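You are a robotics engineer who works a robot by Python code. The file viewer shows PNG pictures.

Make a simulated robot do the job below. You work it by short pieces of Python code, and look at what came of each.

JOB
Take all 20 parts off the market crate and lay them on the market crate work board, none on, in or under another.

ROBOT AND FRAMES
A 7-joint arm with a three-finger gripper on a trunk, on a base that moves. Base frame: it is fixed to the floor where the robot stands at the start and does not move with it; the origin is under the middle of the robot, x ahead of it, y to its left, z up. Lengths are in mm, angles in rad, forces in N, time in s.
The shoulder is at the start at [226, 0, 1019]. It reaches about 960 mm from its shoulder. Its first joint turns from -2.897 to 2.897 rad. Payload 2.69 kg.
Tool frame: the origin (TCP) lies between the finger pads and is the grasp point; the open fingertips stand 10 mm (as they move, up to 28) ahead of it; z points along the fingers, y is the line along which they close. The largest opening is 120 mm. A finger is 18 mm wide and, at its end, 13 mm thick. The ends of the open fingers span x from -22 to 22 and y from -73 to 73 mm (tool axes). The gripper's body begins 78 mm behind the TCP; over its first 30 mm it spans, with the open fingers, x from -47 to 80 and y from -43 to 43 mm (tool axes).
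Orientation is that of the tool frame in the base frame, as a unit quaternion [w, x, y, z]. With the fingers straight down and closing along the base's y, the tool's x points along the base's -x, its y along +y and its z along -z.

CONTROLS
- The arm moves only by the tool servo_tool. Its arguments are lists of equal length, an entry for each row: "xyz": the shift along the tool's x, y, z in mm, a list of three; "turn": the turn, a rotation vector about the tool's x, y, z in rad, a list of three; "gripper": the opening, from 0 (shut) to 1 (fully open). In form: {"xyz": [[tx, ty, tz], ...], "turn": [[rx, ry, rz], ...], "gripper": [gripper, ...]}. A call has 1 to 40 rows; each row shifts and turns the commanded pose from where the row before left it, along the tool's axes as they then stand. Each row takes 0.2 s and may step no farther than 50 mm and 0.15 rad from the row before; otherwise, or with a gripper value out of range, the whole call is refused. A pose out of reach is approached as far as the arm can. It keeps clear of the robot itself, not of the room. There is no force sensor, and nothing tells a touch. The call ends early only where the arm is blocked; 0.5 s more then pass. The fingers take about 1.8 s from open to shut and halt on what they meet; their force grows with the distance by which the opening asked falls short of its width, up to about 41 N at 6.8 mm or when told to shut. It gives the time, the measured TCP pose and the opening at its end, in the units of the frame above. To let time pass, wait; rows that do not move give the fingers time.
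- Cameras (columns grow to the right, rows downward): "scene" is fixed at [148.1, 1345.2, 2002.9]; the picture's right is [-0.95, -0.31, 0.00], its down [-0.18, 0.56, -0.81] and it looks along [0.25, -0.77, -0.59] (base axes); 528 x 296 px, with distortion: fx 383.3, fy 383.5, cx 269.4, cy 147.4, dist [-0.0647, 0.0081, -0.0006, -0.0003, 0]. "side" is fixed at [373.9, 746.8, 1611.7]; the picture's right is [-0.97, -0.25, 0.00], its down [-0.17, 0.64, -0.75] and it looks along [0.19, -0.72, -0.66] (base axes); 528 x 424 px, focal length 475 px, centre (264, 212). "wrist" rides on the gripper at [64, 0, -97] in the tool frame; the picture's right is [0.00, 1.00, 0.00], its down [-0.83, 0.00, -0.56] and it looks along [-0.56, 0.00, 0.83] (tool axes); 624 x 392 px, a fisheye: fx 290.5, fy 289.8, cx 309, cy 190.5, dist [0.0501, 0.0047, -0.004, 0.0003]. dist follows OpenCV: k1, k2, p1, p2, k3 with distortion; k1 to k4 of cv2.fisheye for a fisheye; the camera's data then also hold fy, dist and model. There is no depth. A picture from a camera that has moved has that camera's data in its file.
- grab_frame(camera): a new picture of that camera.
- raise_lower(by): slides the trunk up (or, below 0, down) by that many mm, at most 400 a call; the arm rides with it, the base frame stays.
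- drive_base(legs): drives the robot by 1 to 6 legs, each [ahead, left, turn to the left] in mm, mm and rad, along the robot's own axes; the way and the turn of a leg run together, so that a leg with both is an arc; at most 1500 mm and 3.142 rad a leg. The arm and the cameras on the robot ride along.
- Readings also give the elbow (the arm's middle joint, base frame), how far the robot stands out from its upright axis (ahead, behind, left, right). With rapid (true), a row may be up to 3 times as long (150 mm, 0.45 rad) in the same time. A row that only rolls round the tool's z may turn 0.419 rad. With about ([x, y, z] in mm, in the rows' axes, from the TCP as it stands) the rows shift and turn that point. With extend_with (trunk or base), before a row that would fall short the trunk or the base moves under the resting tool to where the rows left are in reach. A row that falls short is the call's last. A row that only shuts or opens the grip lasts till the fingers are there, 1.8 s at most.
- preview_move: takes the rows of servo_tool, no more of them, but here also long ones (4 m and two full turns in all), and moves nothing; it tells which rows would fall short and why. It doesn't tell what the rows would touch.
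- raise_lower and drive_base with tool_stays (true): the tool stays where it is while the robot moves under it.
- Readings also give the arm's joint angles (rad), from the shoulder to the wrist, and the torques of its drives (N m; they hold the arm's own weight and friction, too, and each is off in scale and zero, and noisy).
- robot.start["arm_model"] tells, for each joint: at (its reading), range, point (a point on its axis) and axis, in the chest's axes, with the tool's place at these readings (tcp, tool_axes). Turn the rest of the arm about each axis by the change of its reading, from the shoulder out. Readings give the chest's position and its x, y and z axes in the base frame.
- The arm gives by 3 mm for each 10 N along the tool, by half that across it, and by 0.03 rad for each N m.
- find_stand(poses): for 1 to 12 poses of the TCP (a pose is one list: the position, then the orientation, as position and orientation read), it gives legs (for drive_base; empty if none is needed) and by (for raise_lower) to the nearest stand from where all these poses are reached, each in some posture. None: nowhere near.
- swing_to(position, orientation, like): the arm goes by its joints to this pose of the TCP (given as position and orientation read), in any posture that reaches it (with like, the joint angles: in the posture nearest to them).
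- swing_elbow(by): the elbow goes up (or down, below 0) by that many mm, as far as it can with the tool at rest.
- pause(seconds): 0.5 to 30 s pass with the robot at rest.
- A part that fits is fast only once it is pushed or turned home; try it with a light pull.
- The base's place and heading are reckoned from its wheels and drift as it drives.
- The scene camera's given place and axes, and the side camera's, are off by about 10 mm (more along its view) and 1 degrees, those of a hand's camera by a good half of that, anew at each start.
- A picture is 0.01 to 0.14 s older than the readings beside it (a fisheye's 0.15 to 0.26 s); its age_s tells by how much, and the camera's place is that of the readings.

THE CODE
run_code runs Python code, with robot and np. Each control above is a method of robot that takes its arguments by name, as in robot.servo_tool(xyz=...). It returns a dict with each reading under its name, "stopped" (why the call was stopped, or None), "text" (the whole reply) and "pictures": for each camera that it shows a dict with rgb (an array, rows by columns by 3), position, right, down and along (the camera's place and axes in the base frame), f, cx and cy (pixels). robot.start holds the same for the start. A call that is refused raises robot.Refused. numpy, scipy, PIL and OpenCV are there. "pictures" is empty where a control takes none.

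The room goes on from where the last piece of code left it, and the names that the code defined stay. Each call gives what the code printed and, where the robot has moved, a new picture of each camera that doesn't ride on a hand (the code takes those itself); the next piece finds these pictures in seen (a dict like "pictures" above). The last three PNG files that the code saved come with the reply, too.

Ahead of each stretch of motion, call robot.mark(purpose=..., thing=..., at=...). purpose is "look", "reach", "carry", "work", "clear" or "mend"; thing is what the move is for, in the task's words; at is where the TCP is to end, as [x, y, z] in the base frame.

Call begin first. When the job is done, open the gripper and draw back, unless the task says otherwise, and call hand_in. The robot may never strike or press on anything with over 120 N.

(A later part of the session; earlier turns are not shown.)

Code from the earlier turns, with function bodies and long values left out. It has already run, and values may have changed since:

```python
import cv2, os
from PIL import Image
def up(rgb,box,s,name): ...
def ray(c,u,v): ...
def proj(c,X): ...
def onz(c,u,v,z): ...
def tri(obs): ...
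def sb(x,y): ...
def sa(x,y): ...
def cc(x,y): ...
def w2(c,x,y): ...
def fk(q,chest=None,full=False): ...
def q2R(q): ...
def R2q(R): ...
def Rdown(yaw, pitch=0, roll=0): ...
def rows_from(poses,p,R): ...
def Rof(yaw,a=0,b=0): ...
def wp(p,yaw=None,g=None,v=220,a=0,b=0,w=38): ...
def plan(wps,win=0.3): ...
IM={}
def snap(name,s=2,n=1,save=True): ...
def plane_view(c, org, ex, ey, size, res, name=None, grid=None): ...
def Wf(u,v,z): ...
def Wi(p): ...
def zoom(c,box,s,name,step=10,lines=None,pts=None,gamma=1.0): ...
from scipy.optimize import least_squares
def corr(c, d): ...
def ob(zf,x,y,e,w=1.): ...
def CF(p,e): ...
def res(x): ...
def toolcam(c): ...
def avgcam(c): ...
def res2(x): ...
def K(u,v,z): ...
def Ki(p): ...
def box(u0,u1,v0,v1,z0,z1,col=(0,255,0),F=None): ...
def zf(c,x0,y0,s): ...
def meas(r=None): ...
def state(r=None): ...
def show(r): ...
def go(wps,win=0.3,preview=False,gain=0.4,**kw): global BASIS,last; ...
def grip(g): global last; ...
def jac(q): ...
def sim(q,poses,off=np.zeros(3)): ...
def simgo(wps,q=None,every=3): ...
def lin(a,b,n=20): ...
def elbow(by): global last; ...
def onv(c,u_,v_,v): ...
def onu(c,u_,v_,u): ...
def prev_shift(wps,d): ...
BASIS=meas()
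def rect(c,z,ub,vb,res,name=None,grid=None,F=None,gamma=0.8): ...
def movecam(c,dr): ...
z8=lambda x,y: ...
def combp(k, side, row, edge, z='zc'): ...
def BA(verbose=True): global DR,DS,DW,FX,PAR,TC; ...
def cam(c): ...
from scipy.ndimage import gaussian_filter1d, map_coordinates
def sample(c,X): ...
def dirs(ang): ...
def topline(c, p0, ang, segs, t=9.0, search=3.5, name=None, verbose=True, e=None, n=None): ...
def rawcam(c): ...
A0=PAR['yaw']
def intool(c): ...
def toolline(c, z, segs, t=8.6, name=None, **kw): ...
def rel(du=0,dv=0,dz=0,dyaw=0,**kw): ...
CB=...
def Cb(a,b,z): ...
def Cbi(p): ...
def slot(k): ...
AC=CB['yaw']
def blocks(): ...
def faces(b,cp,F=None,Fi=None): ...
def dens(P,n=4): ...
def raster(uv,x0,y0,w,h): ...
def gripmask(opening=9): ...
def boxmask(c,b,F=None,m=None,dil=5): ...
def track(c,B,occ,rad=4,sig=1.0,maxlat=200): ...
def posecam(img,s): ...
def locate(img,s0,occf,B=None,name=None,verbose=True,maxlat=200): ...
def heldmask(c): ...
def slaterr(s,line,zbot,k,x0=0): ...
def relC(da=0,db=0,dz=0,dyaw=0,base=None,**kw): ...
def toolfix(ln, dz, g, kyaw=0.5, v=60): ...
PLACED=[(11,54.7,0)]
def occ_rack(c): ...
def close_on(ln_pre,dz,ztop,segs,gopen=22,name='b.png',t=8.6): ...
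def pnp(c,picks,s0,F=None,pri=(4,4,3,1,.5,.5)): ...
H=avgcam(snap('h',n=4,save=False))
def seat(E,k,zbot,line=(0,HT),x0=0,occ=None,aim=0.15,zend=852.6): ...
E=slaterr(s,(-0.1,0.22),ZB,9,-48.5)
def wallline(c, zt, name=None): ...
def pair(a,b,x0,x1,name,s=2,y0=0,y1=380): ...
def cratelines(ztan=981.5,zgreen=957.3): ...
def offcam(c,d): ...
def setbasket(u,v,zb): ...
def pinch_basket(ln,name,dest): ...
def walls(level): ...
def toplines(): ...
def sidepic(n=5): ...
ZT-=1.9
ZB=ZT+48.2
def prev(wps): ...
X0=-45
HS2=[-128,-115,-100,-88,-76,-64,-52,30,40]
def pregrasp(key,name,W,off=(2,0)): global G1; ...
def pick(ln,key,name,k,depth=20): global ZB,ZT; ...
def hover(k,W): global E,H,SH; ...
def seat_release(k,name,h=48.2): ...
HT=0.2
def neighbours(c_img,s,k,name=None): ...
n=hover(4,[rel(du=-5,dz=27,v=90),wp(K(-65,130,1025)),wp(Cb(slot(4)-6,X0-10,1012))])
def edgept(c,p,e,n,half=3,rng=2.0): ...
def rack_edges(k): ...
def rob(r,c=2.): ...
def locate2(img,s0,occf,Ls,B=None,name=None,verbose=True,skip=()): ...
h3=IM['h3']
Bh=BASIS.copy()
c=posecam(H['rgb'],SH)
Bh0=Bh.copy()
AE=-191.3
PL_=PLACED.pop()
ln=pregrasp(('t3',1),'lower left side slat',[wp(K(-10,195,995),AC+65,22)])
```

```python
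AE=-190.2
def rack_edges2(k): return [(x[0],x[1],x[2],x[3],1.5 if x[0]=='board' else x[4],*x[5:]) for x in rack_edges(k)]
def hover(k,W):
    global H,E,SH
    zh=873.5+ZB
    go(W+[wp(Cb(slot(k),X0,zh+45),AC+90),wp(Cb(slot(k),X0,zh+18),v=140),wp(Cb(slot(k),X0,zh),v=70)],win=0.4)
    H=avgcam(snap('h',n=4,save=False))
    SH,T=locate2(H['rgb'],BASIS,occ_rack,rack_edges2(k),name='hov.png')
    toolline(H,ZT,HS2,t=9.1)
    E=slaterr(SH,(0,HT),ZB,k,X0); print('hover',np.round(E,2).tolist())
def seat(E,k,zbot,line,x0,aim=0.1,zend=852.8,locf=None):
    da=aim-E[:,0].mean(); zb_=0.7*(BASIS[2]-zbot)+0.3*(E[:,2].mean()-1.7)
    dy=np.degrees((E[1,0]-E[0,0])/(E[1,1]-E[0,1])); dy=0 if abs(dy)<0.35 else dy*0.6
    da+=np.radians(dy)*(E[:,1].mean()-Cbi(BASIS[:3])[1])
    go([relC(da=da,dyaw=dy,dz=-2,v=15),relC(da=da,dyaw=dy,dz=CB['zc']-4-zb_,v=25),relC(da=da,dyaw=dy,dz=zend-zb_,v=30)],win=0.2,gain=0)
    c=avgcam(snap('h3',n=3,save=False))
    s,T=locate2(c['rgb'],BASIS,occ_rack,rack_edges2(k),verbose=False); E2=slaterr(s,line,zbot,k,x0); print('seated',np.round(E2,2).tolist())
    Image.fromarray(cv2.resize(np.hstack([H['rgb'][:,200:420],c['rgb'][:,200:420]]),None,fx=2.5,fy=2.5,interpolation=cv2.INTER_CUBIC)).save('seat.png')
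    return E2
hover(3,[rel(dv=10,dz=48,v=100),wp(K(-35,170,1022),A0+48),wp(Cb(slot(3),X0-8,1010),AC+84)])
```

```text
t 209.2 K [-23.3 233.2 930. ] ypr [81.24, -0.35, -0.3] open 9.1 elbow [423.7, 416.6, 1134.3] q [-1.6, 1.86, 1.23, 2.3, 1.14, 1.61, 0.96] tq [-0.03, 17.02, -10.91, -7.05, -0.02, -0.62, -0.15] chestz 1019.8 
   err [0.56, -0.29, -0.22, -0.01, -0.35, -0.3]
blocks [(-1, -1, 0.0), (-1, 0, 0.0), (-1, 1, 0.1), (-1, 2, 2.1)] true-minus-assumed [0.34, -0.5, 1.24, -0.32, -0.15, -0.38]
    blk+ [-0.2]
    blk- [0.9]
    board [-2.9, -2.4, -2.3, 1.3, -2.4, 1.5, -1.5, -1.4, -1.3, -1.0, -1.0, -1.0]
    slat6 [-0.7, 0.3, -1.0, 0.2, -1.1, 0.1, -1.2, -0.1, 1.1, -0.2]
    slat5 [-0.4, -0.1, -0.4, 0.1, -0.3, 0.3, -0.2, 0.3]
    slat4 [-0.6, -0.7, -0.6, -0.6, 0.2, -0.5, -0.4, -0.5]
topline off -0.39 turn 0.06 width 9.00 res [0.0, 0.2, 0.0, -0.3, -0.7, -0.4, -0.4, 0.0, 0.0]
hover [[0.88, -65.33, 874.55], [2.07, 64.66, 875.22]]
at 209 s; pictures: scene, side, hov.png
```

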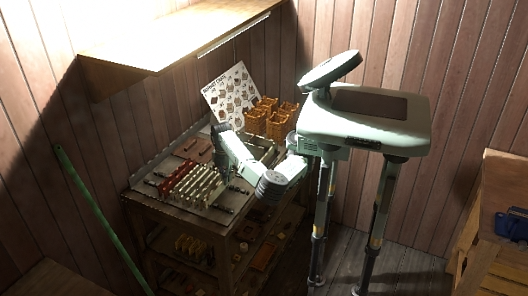

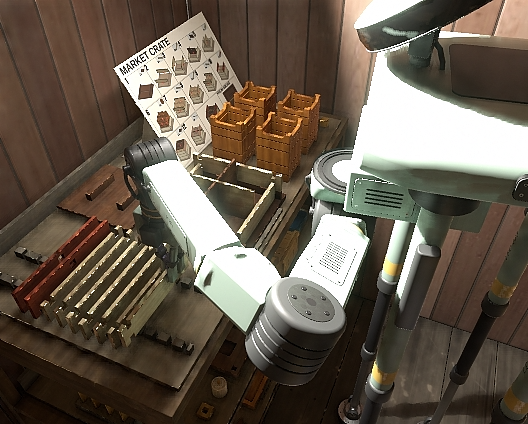

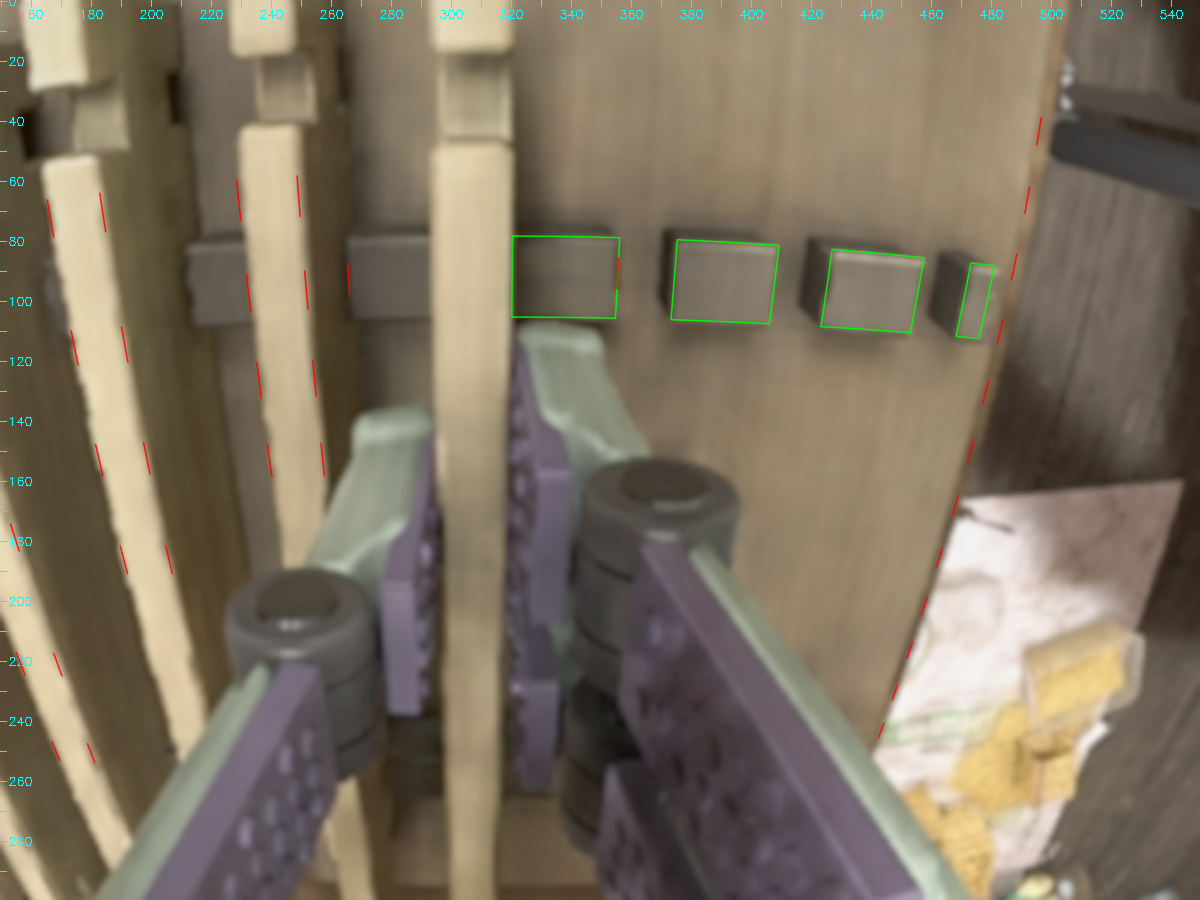

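```python
def rack_edges2(k): return [x for x in rack_edges(k) if x[0]!='board']
SH,T=locate2(H['rgb'],BASIS,occ_rack,rack_edges2(3))
E=slaterr(SH,(-0.15,HT),ZB,3,X0); print('hover',np.round(E,2).tolist())
assert np.abs(E[:,0]).max()<3
seat_release(3,'lower left side slat')
```

```text
blocks [(-1, -1, -0.1), (-1, 0, -0.1), (-1, 1, 0.1), (-1, 2, 2.1)] true-minus-assumed [0.47, -0.58, 1.25, -0.14, -0.37, -0.25]
    blk+ [-0.1]
    blk- [0.9]
    slat6 [-0.7, 0.3, -1.0, 0.2, -1.1, -0.0, -1.2, -0.2, 0.8, -0.4]
    slat5 [-0.3, -0.1, -0.3, 0.2, -0.3, 0.3, -0.1, 0.3]
    slat4 [-0.5, -0.5, -0.4, -0.5, 0.3, -0.4, -0.4, -0.5]
hover [[1.08, -65.2, 874.49], [1.85, 64.8, 875.63]]
t 210.7 K [-23.9 232.7 910.7] ypr [81.24, -0.27, -0.39] open 9.1 elbow [422.4, 417.4, 1124.9] q [-1.6, 1.84, 1.28, 2.33, 1.19, 1.58, 0.95] tq [-0.4, 17.02, -11.14, -6.38, -0.07, -0.61, -0.05] chestz 1019.8 
   err [1.07, -0.67, 1.16, -0.0, -0.13, -0.27]
seated [[0.2, -66.14, 855.27], [1.06, 63.86, 856.46]]
t 211.2 K [-23.9 232.7 910.7] ypr [81.24, -0.27, -0.39] open 17.5 elbow [422.4, 417.4, 1124.9] q [-1.6, 1.84, 1.28, 2.33, 1.19, 1.58, 0.95] tq [0.26, 17.73, -10.98, -7.07, -0.14, -0.55, -0.02] chestz 1019.8
at 211 s; pictures: scene, side, seat.png
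```

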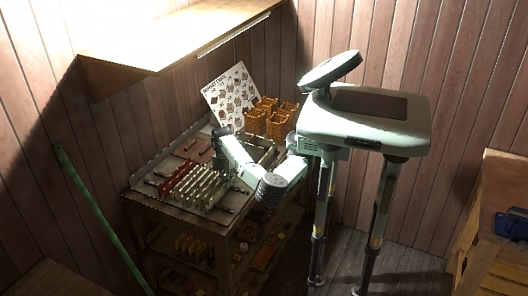

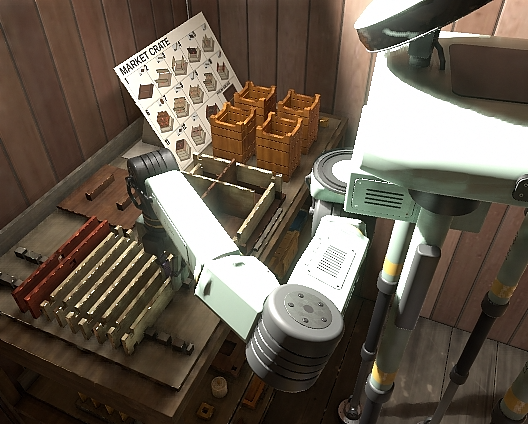

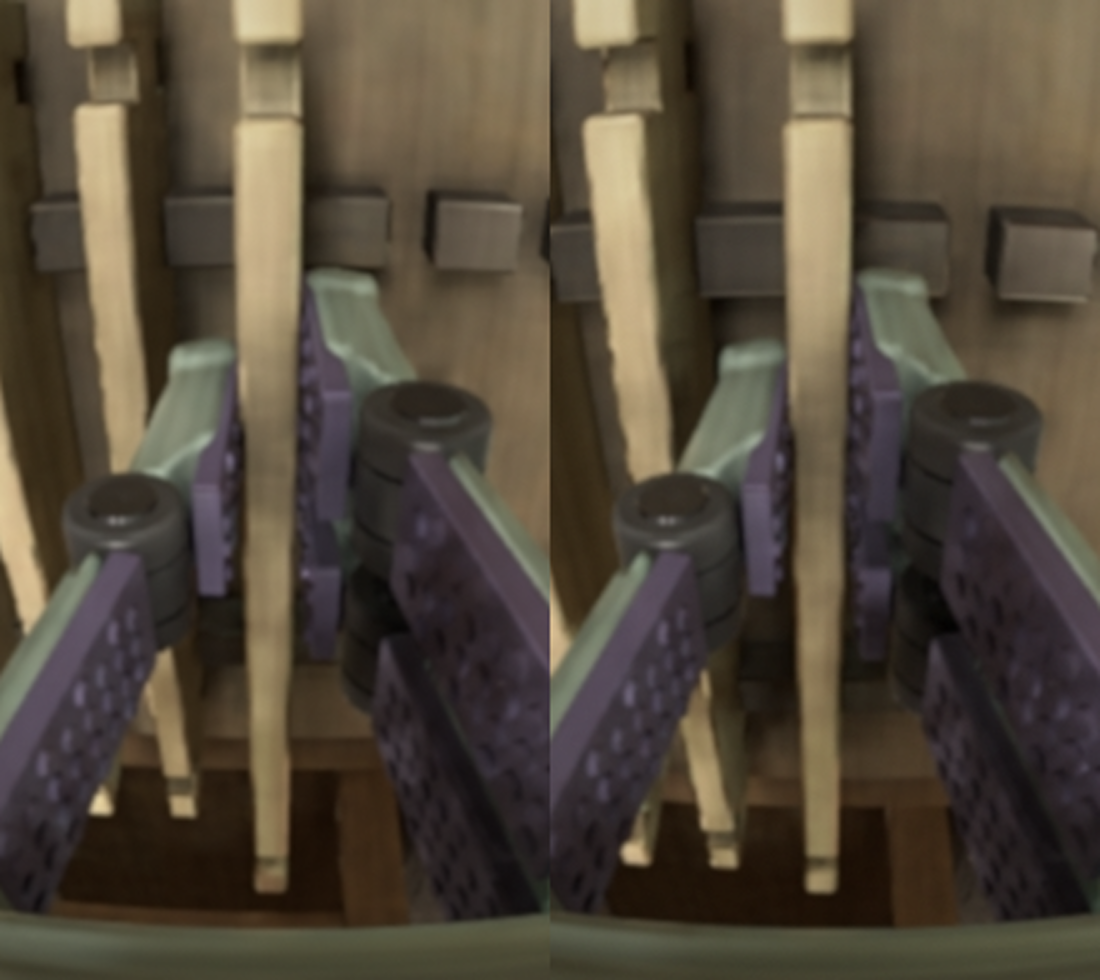

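```python
ln=pregrasp(('t3',-1),'lower right side slat',[wp(K(-28,185,1005),AC+70,22),wp(K(-38,20,1008),A0+25)])
pick(ln,('t3',-1),'lower right side slat',2)
```

```text
t 214.9 K [-42.5 -98.7 977.1] ypr [-8.72, 0.21, -0.25] open 21.6 elbow [699.3, 217.1, 1163.0] q [-0.55, 1.93, 1.12, 2.27, 1.0, 1.65, 1.46] tq [-0.09, 15.53, -10.86, -8.18, -0.05, -0.62, -0.05] chestz 1021.6 
   err [-0.55, -0.61, 0.9, 0.15, 0.21, -0.25]
topline off -1.07 turn 0.53 width 8.90 res [-0.2, -0.1, 0.5, 0.3, 0.1, -0.2, 0.2, 0.2, 0.1, -0.1, -0.0, -0.1]
t 216.0 K [-42.1 -99.3 942.3] ypr [-9.29, 0.21, -0.25] open 21.6 elbow [704.4, 219.7, 1148.3] q [-0.54, 1.9, 1.19, 2.32, 1.08, 1.61, 1.45] tq [0.45, 16.45, -10.66, -6.98, -0.22, -0.59, -0.09] chestz 1021.6 
   err [0.07, 0.06, -0.9, -0.28, 0.21, -0.25]
topline off -0.82 turn -0.31 width 8.80 res [-0.2, -0.3, 0.4, 0.3, 0.1, -0.0, 0.0, 0.1, -0.3, -0.2, -0.0, 0.0]
t 217.0 K [-42.1 -99.4 942.5] ypr [-9.06, -0.24, -0.1] open 9.2 elbow [704.3, 219.0, 1151.3] q [-0.54, 1.9, 1.19, 2.33, 1.08, 1.61, 1.45] tq [0.53, 17.32, -10.15, -7.9, -0.28, -0.56, -0.08] chestz 1021.6 
t 218.4 K [-42.  -97.9 972.8] ypr [-9.18, -0.02, -0.23] open 9.2 elbow [703.0, 216.7, 1158.1] q [-0.54, 1.92, 1.13, 2.28, 1.02, 1.65, 1.46] tq [0.61, 17.04, -10.55, -8.82, -0.11, -0.47, -0.02] chestz 1021.6 
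   err [0.21, 1.48, 1.96, -0.05, -0.02, -0.23]
topline off 0.10 turn 0.14 width 9.20 res [0.1, -0.0, -0.1, -0.0, 0.6, 0.3, -0.2, 0.0, -0.0]
at 218 s; pictures: scene, side, g.png, b.png, a.png
```

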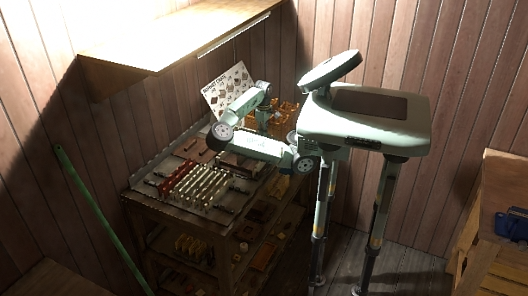

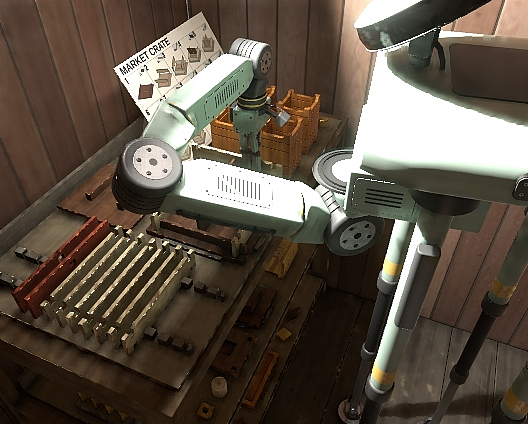

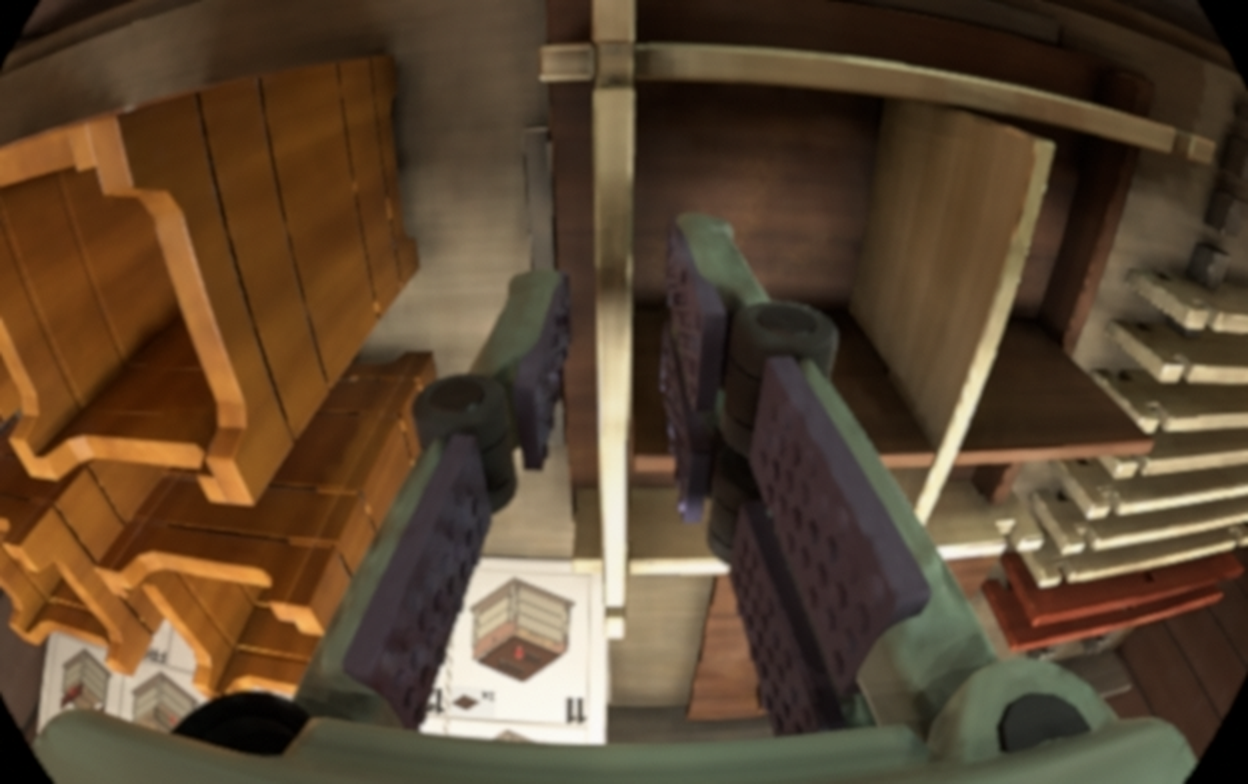

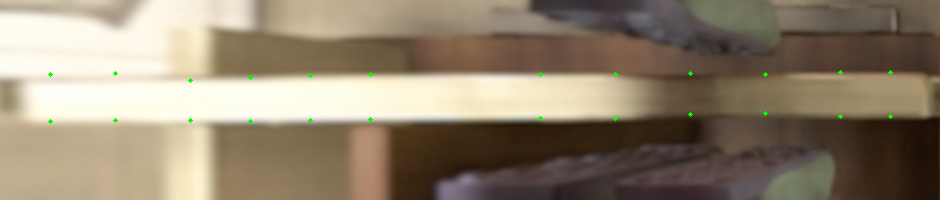

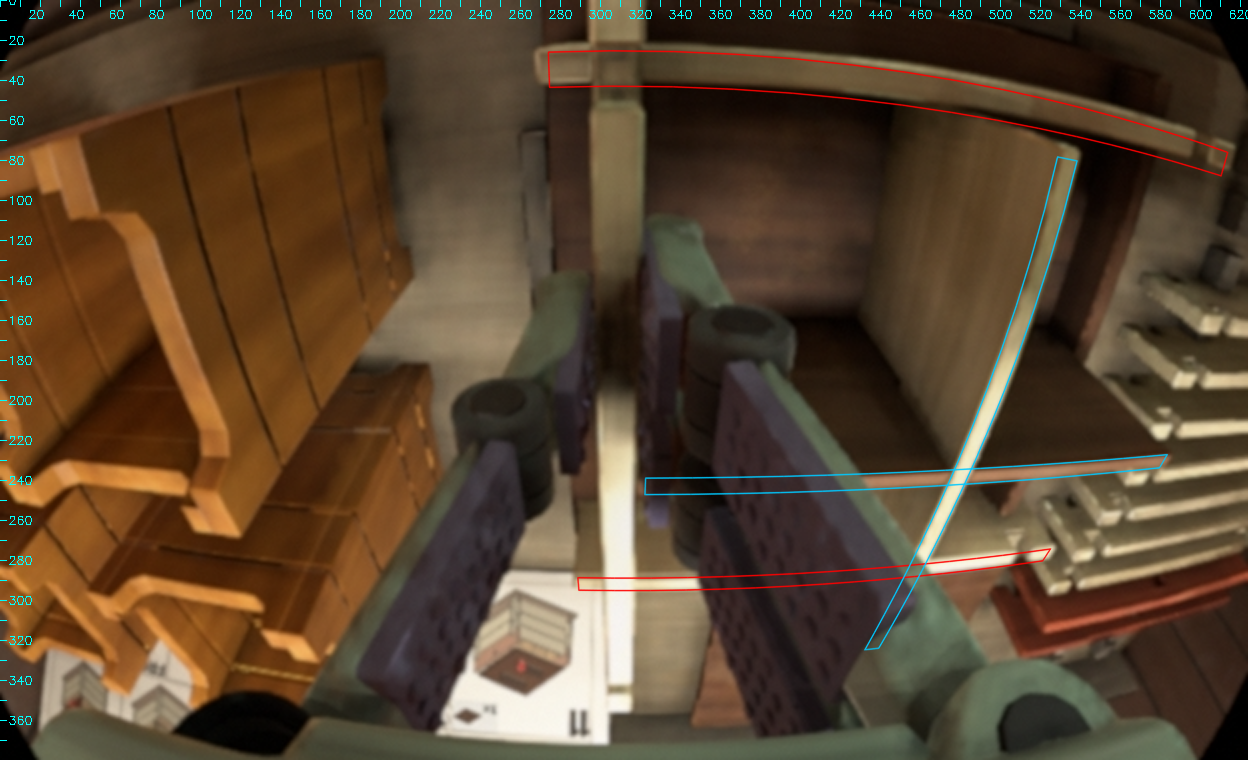

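```python
hover(2,[rel(dv=-4,dz=54,v=100),wp(K(-45,20,1030),A0+25),wp(K(-52,165,1026),A0+60),wp(Cb(slot(2),X0-8,1010),AC+85)])
```

```text
t 222.9 K [-54.  233.2 929.5] ypr [81.24, -0.01, -0.16] open 9.2 elbow [394.0, 421.6, 1116.6] q [-1.67, 1.81, 1.18, 2.38, 1.13, 1.66, 0.95] tq [0.65, 16.44, -10.67, -6.72, -0.09, -0.65, -0.07] chestz 1021.7 
   err [-0.15, 0.04, 0.16, -0.01, -0.01, -0.16]
blocks [(-1, -1, -0.3), (-1, 0, 0.1), (-1, 1, 2.1)] true-minus-assumed [0.58, 0.1, 1.52, 0.15, -0.35, -0.18]
    blk+ [-0.3]
    blk- [0.7]
    slat5 [-0.5, 0.1, -0.4, 0.1, -0.4, 0.2, -0.4, 0.3, -0.5, 0.2]
    slat4 [-0.6, -0.5, -0.5, -0.3, -0.2, -0.2, 0.2, -0.4]
    slat3 [0.7, 0.1, 0.1, 0.1, 0.9, 0.1, 0.4, 0.3]
topline off 0.17 turn 0.03 width 9.10 res [-0.1, 0.0, -0.1, 0.3, 0.0, 0.2, -0.0, -0.0, 0.0]
hover [[0.74, -64.54, 874.97], [0.86, 65.45, 875.76]]
at 223 s; pictures: scene, side, hov.png
```

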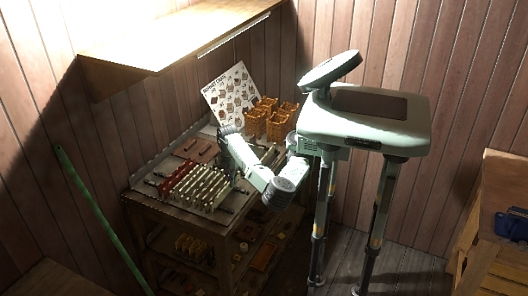

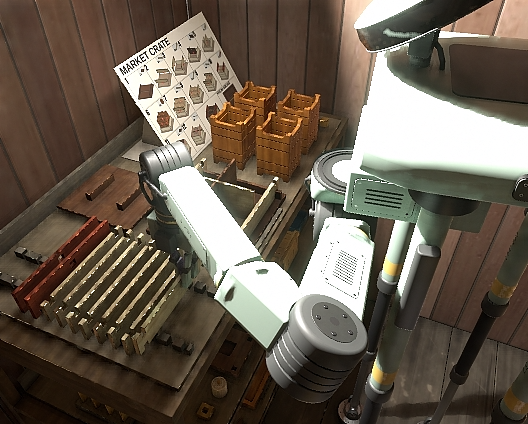

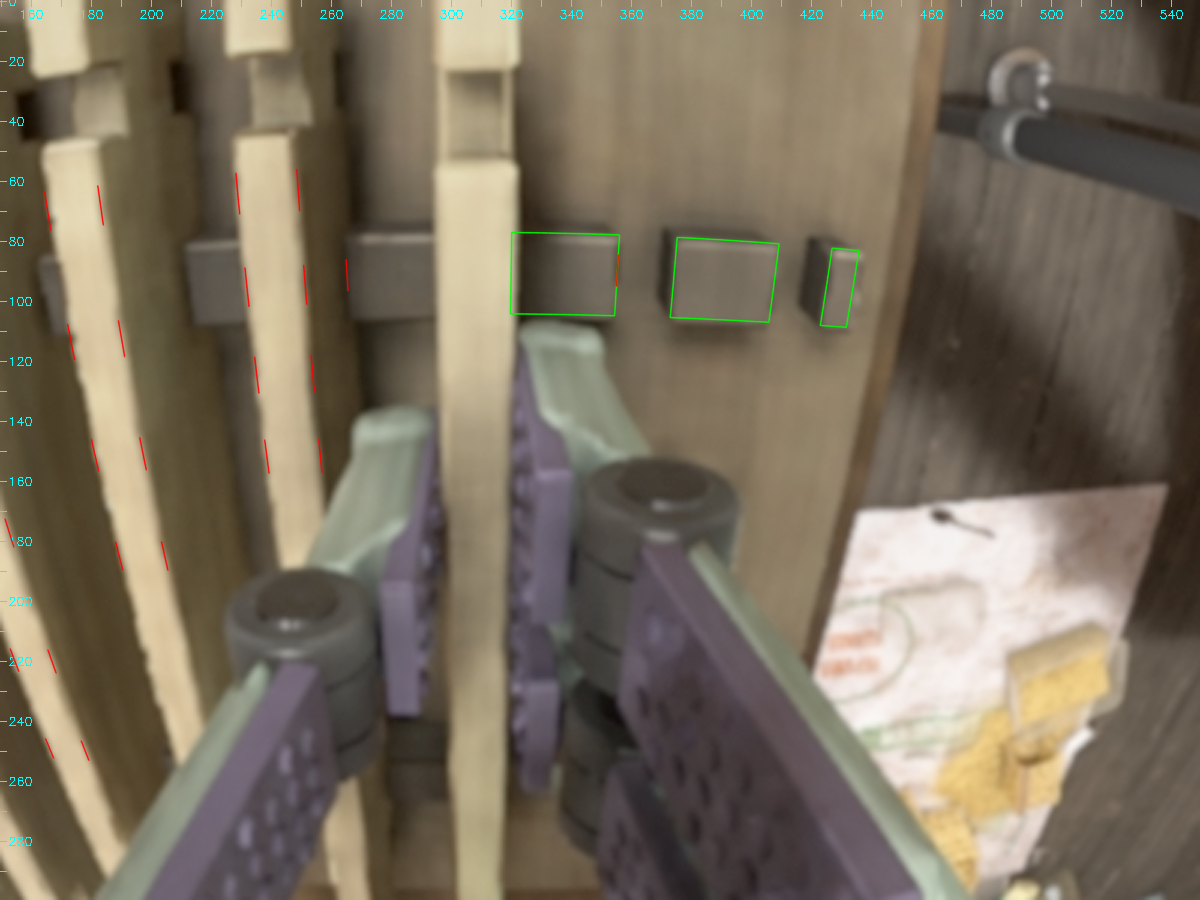

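```python
seat_release(2,'lower right side slat')
os.replace('seat.png','seat2.png')
ln=pregrasp(('g2',1),'back bottom slat',[wp(K(-20,165,1005),AC+90,22),wp(K(70,10,1008))])
pick(ln,('g2',1),'back bottom slat',1)
```

```text
t 224.3 K [-54.8 234.2 909.3] ypr [81.24, -0.01, -0.16] open 9.2 elbow [396.5, 423.7, 1107.0] q [-1.67, 1.79, 1.23, 2.4, 1.18, 1.63, 0.94] tq [-0.03, 16.71, -10.61, -5.91, -0.11, -0.57, -0.01] chestz 1021.7 
   err [-0.26, 1.0, 0.69, -0.01, -0.01, -0.1]
seated [[0.37, -66.44, 855.41], [0.25, 63.56, 856.26]]
t 225.1 K [-54.8 234.2 909.4] ypr [81.24, -0.01, -0.16] open 17.7 elbow [396.5, 423.7, 1107.0] q [-1.67, 1.79, 1.23, 2.4, 1.18, 1.63, 0.94] tq [0.66, 17.39, -9.79, -6.47, -0.17, -0.53, -0.12] chestz 1021.7 
t 228.4 K [101.5 -43.7 951.7] ypr [81.24, -0.01, -0.16] open 21.5 elbow [687.3, 243.2, 1157.6] q [-0.64, 1.94, 1.35, 1.97, 1.15, 1.61, 0.34] tq [0.18, 20.19, -12.47, -7.0, -0.1, -0.64, -0.05] chestz 1021.6 
   err [0.79, 1.25, -0.1, 0.01, -0.01, -0.16]
topline off 0.38 turn 0.25 width 8.70 res [-0.1, -0.1, 0.1, 0.1, 0.2, 0.2, -0.6, -0.3, -0.2, -0.1, 0.1, 0.1]
t 229.7 K [101.6 -44.3 920.6] ypr [81.24, -0.01, -0.16] open 21.5 elbow [691.9, 246.1, 1143.0] q [-0.64, 1.91, 1.41, 2.01, 1.2, 1.56, 0.32] tq [0.31, 19.73, -13.3, -6.33, -0.22, -0.57, -0.07] chestz 1021.6 
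   err [0.95, 0.16, 1.8, 0.04, -0.01, -0.16]
topline off -1.17 turn 0.08 width 8.90 res [-0.2, 0.4, 0.2, -0.1, 0.0, 0.1, -0.1, -0.2, -0.4, 0.4, -0.0, 0.1]
t 230.3 K [101.  -43.5 920.3] ypr [81.24, -0.01, -0.16] open 14.4 elbow [694.5, 247.3, 1143.4] q [-0.64, 1.91, 1.41, 2.01, 1.2, 1.56, 0.32] tq [0.34, 20.21, -12.23, -7.09, -0.22, -0.5, 0.08] chestz 1021.6 
   err [-1.38, 0.91, 0.78, -0.05, -0.01, -0.16]
t 231.1 K [103.1 -44.2 919.9] ypr [81.24, -0.01, -0.16] open 9.2 elbow [692.5, 244.2, 1144.3] q [-0.63, 1.91, 1.41, 2.01, 1.2, 1.56, 0.32] tq [-0.13, 20.65, -12.79, -6.22, -0.03, -0.6, -0.06] chestz 1021.6 
t 232.6 K [102.4 -44.9 947.6] ypr [81.24, 0.07, -0.09] open 9.2 elbow [687.9, 242.1, 1154.2] q [-0.64, 1.94, 1.36, 1.98, 1.16, 1.6, 0.33] tq [0.57, 20.14, -11.82, -7.11, -0.05, -0.62, -0.04] chestz 1021.6 
   err [-0.04, -0.49, 0.08, -0.05, 0.07, -0.09]
topline off -0.35 turn 0.34 width 8.40 res [0.2, -0.0, -0.1, -0.0, 0.5, 0.3, -0.1, -0.1, 0.1]
at 233 s; pictures: scene, side, g.png, b.png, a.png
```

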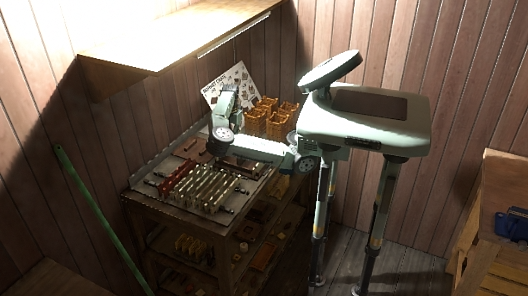

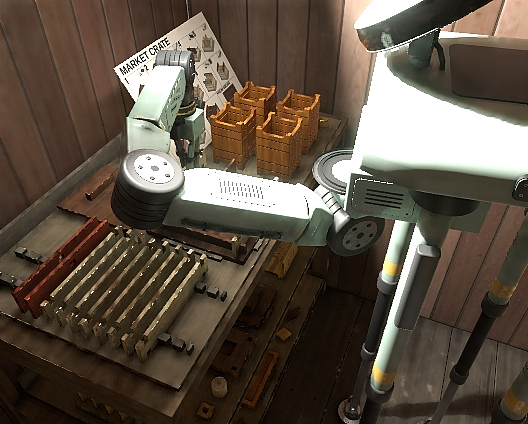

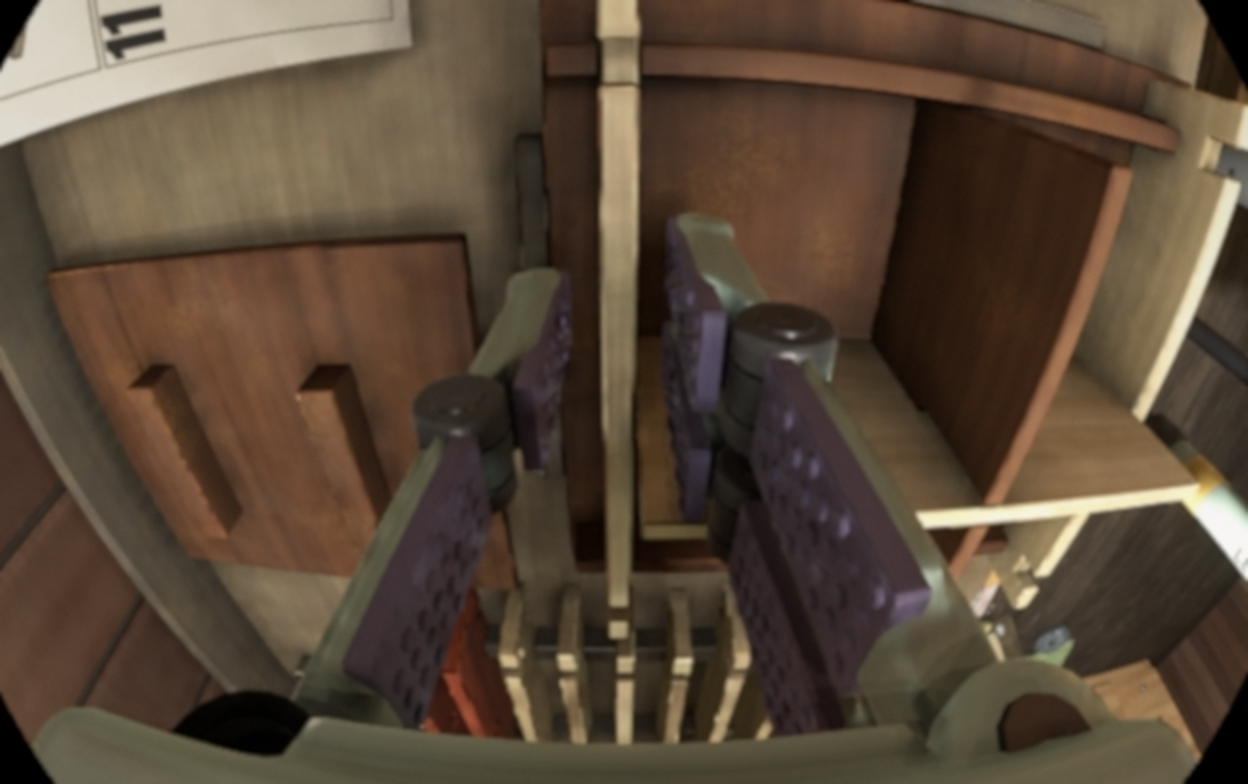

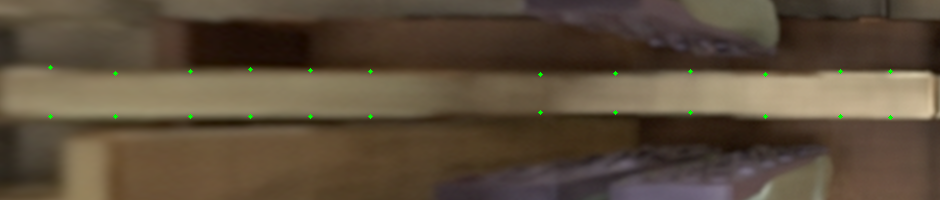

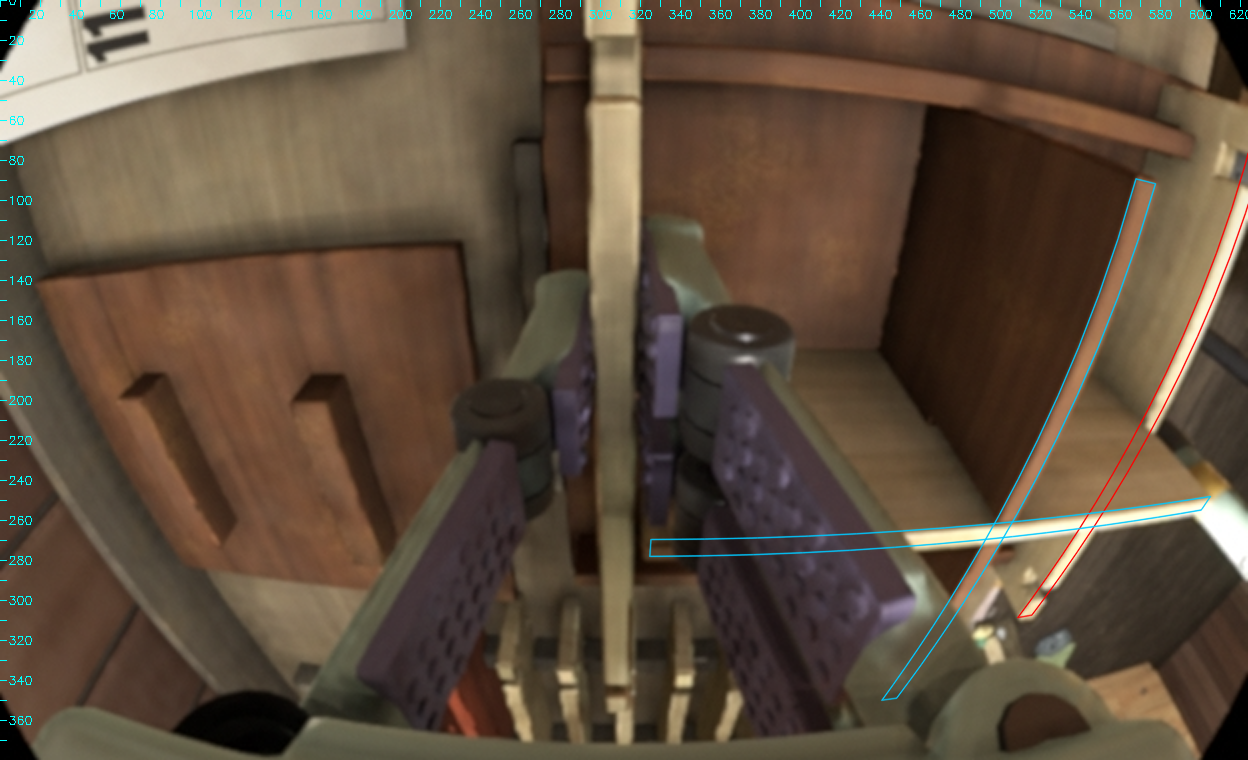

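```python
hover(1,[rel(dz=12,du=1,v=60),rel(du=8,dz=76,v=130),wp(K(15,110,1030)),wp(Cb(slot(1)+8,X0-10,1010))])
```

```text
t 236.3 K [-84.2 234.6 930.4] ypr [81.24, 0.07, -0.09] open 9.2 elbow [359.3, 419.7, 1116.6] q [-1.77, 1.81, 1.13, 2.44, 1.09, 1.65, 0.98] tq [0.7, 16.89, -10.2, -8.02, -0.17, -0.44, -0.11] chestz 1020.1 
   err [-0.37, 1.66, -0.02, -0.01, 0.07, -0.09]
blocks [(-1, -1, -0.2), (-1, 0, 1.2)] true-minus-assumed [-0.09, -1.41, 1.62, 0.01, -0.35, -0.12]
    blk+ [0.4]
    blk- [0.8]
    slat4 [-1.4, -1.2, -0.9, -0.9, -0.6, -0.6, -0.7, -0.4, -0.3, -0.1]
    slat3 [0.4, -0.4, 0.1, -0.1, 0.2, -0.1, 0.1, 0.1]
    slat2 [-0.6, -0.5, -0.6, -0.6, 0.3, -0.2, 0.1, -0.1]
topline off -0.45 turn 0.02 width 8.80 res [0.1, 0.1, 0.0, -0.3, -0.7, -0.2, -0.1, 0.0, 0.0]
hover [[-0.14, -65.42, 875.0], [0.29, 64.58, 875.73]]
at 236 s; pictures: scene, side, hov.png
```

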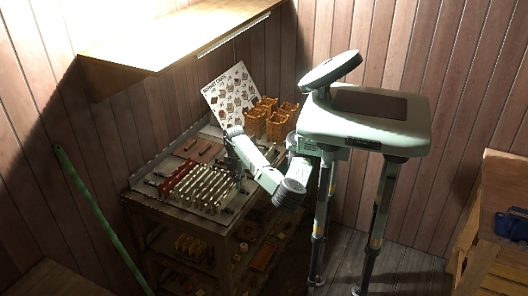

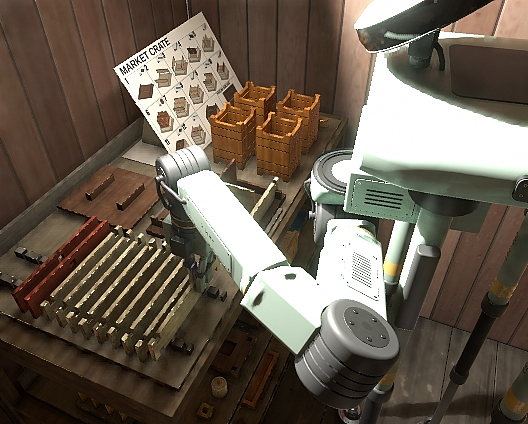

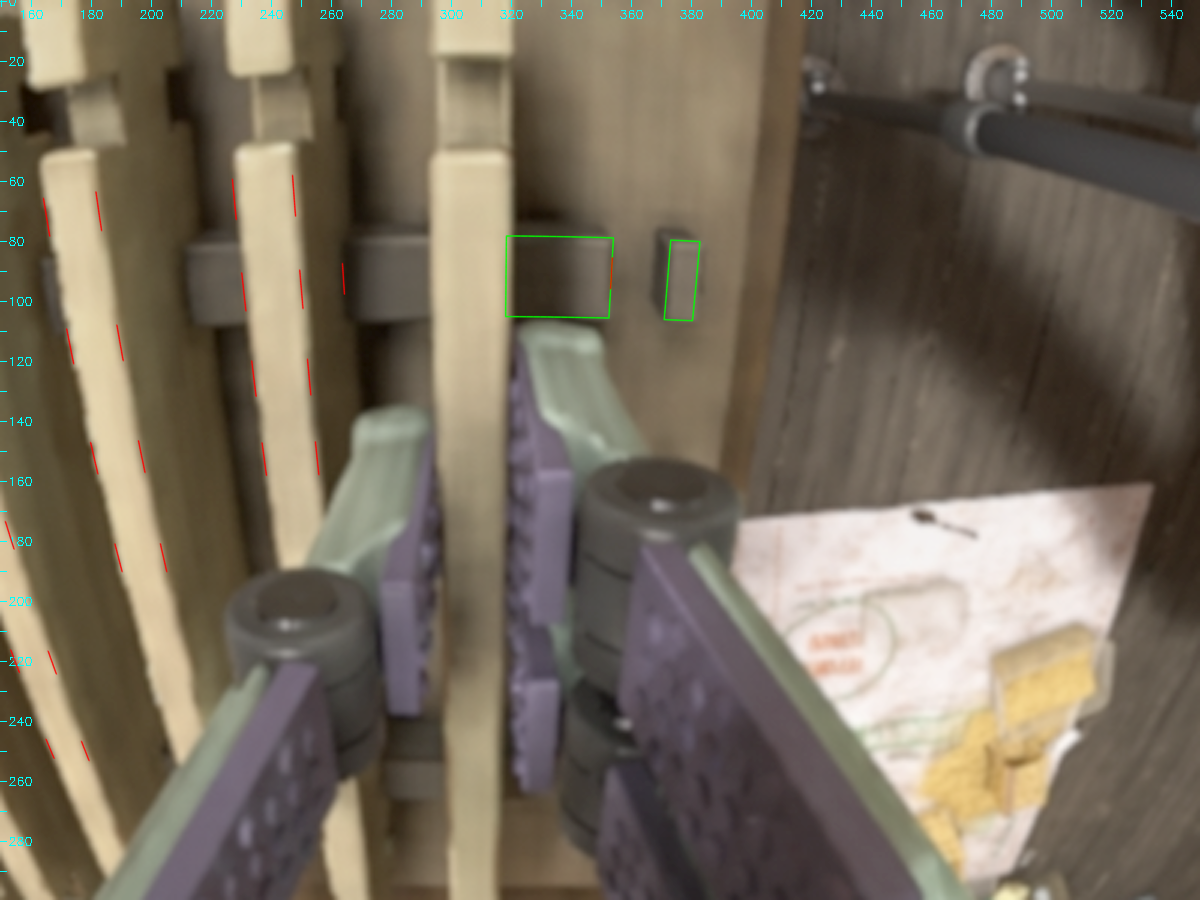

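```python
E=slaterr(SH,(-0.2,HT),ZB,1,X0)
seat_release(1,'back bottom slat')
X0=-52
CS=[-135,-122,-108,-95,-82,-70,-30,-15,0,15,28,36]; HS2=[-135,-122,-108,-95,-82,-70,-58,28,36]
prev([wp(K(-90,150,1005),AC+90),wp(K(-95,X0,1002),A0+90),wp(K(-95,X0,923),A0+90),wp(K(-100,X0,1025),A0+90),wp(Cb(slot(0),X0,1000),A0+90),wp(Cb(slot(0),X0,912),A0+90)])
ln=pregrasp(('g2',-1),'front bottom slat',[wp(K(-88,150,1005),AC+90,22)],off=(3.5,0))
```

```text
t 237.7 K [-84.9 232.5 910. ] ypr [81.24, 0.07, -0.09] open 9.2 elbow [363.3, 422.4, 1111.0] q [-1.77, 1.78, 1.19, 2.47, 1.14, 1.63, 0.97] tq [0.89, 15.65, -9.7, -6.81, -0.03, -0.64, -0.07] chestz 1020.1 
   err [-0.73, -1.04, 0.33, -0.01, 0.04, -0.05]
seated [[0.12, -65.87, 854.81], [0.47, 64.13, 855.49]]
t 238.2 K [-84.9 232.5 909.9] ypr [81.24, 0.07, -0.09] open 17.4 elbow [363.3, 422.4, 1111.0] q [-1.77, 1.78, 1.19, 2.47, 1.14, 1.63, 0.97] tq [0.75, 16.84, -9.62, -6.82, -0.22, -0.54, -0.03] chestz 1020.1 
every row is in reach
t 241.4 K [-95.5 -51.5 952.2] ypr [81.24, -0.07, 0.09] open 21.6 elbow [673.9, 267.2, 1148.8] q [-0.71, 1.89, 1.03, 2.49, 0.95, 1.62, -0.17] tq [0.5, 13.82, -8.0, -8.48, 0.0, -0.66, 0.02] chestz 1020.2 
   err [-0.35, 0.5, 0.4, 0.01, -0.07, 0.09]
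topline off -0.33 turn 0.27 width 9.00 res [-0.2, 0.2, 0.2, 0.1, -0.0, -0.0, -0.0, -0.2, -0.2, 0.3, 0.2, 0.0]
at 241 s; pictures: scene, side, seat.png, g.png, b.png
```

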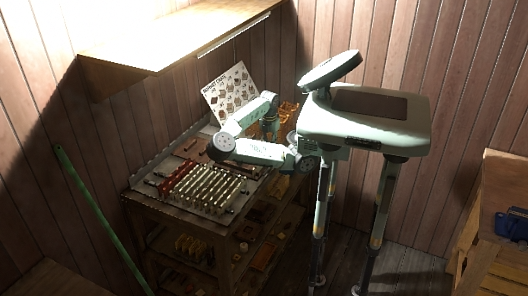

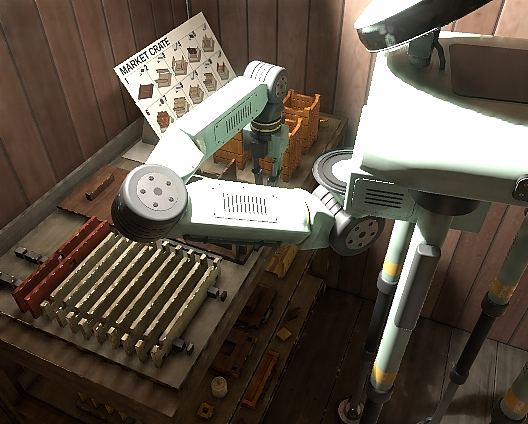

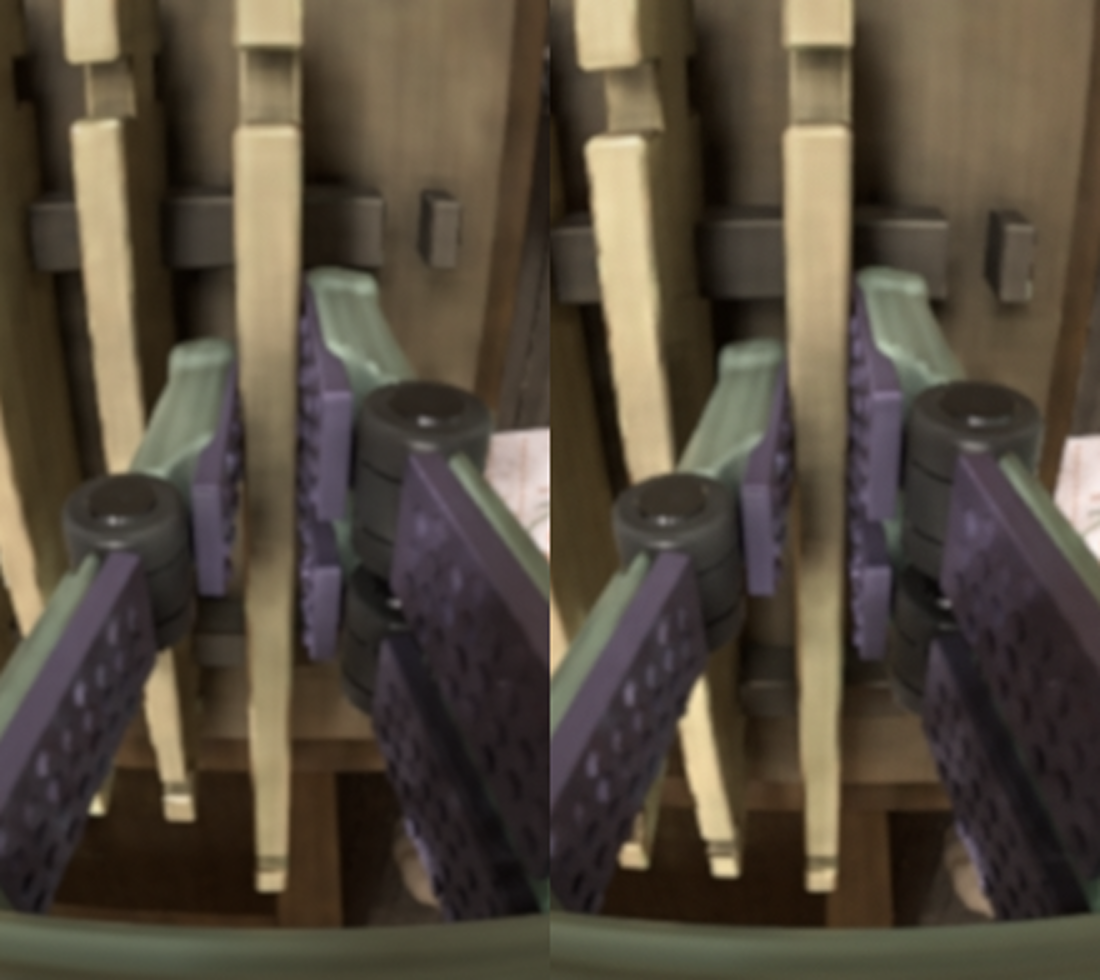

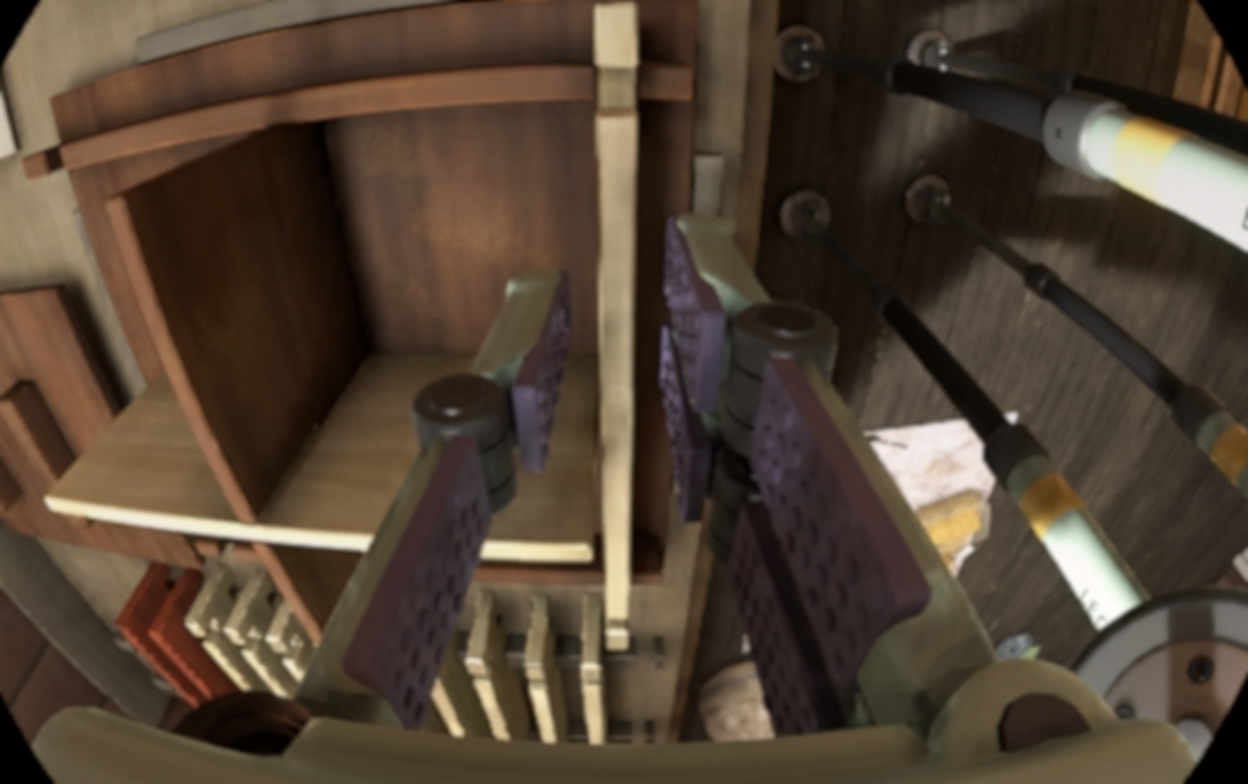

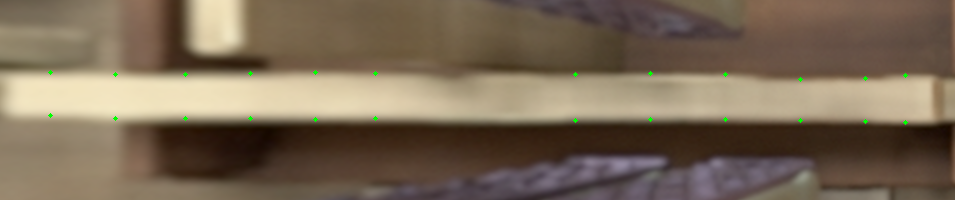

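```python
pick(ln,('g2',-1),'front bottom slat',0,depth=16)
```

```text
t 242.5 K [-95.  -51.2 920.9] ypr [81.24, -0.07, 0.09] open 21.6 elbow [679.5, 267.7, 1140.2] q [-0.71, 1.87, 1.12, 2.54, 1.03, 1.57, -0.18] tq [0.83, 14.63, -8.2, -9.1, -0.03, -0.7, -0.07] chestz 1020.2 
   err [0.02, 0.59, -1.9, 0.05, -0.07, 0.09]
topline off -0.13 turn 0.15 width 8.75 res [-0.2, -0.0, 0.2, -0.0, -0.0, 0.1, -0.0, -0.3, 0.1, 0.1, -0.0, -0.1]
t 243.5 K [-95.  -51.3 920.9] ypr [81.24, -0.07, 0.09] open 9.4 elbow [679.5, 267.7, 1140.2] q [-0.71, 1.87, 1.12, 2.54, 1.03, 1.57, -0.18] tq [0.56, 14.58, -8.81, -8.9, -0.09, -0.5, -0.1] chestz 1020.2 
t 244.8 K [-93.5 -52.8 951.3] ypr [81.24, -0.07, 0.09] open 9.4 elbow [674.8, 272.5, 1149.7] q [-0.71, 1.89, 1.03, 2.49, 0.96, 1.61, -0.16] tq [0.8, 15.1, -8.56, -9.35, -0.2, -0.52, -0.06] chestz 1020.2 
   err [1.49, -1.23, 1.26, 0.03, -0.07, 0.09]
topline off -0.11 turn 0.15 width 9.00 res [0.0, 0.3, -0.0, -0.2, -0.0, 0.0, 0.0, -0.1, 0.1]
at 245 s; pictures: scene, side, b.png, a.png
```

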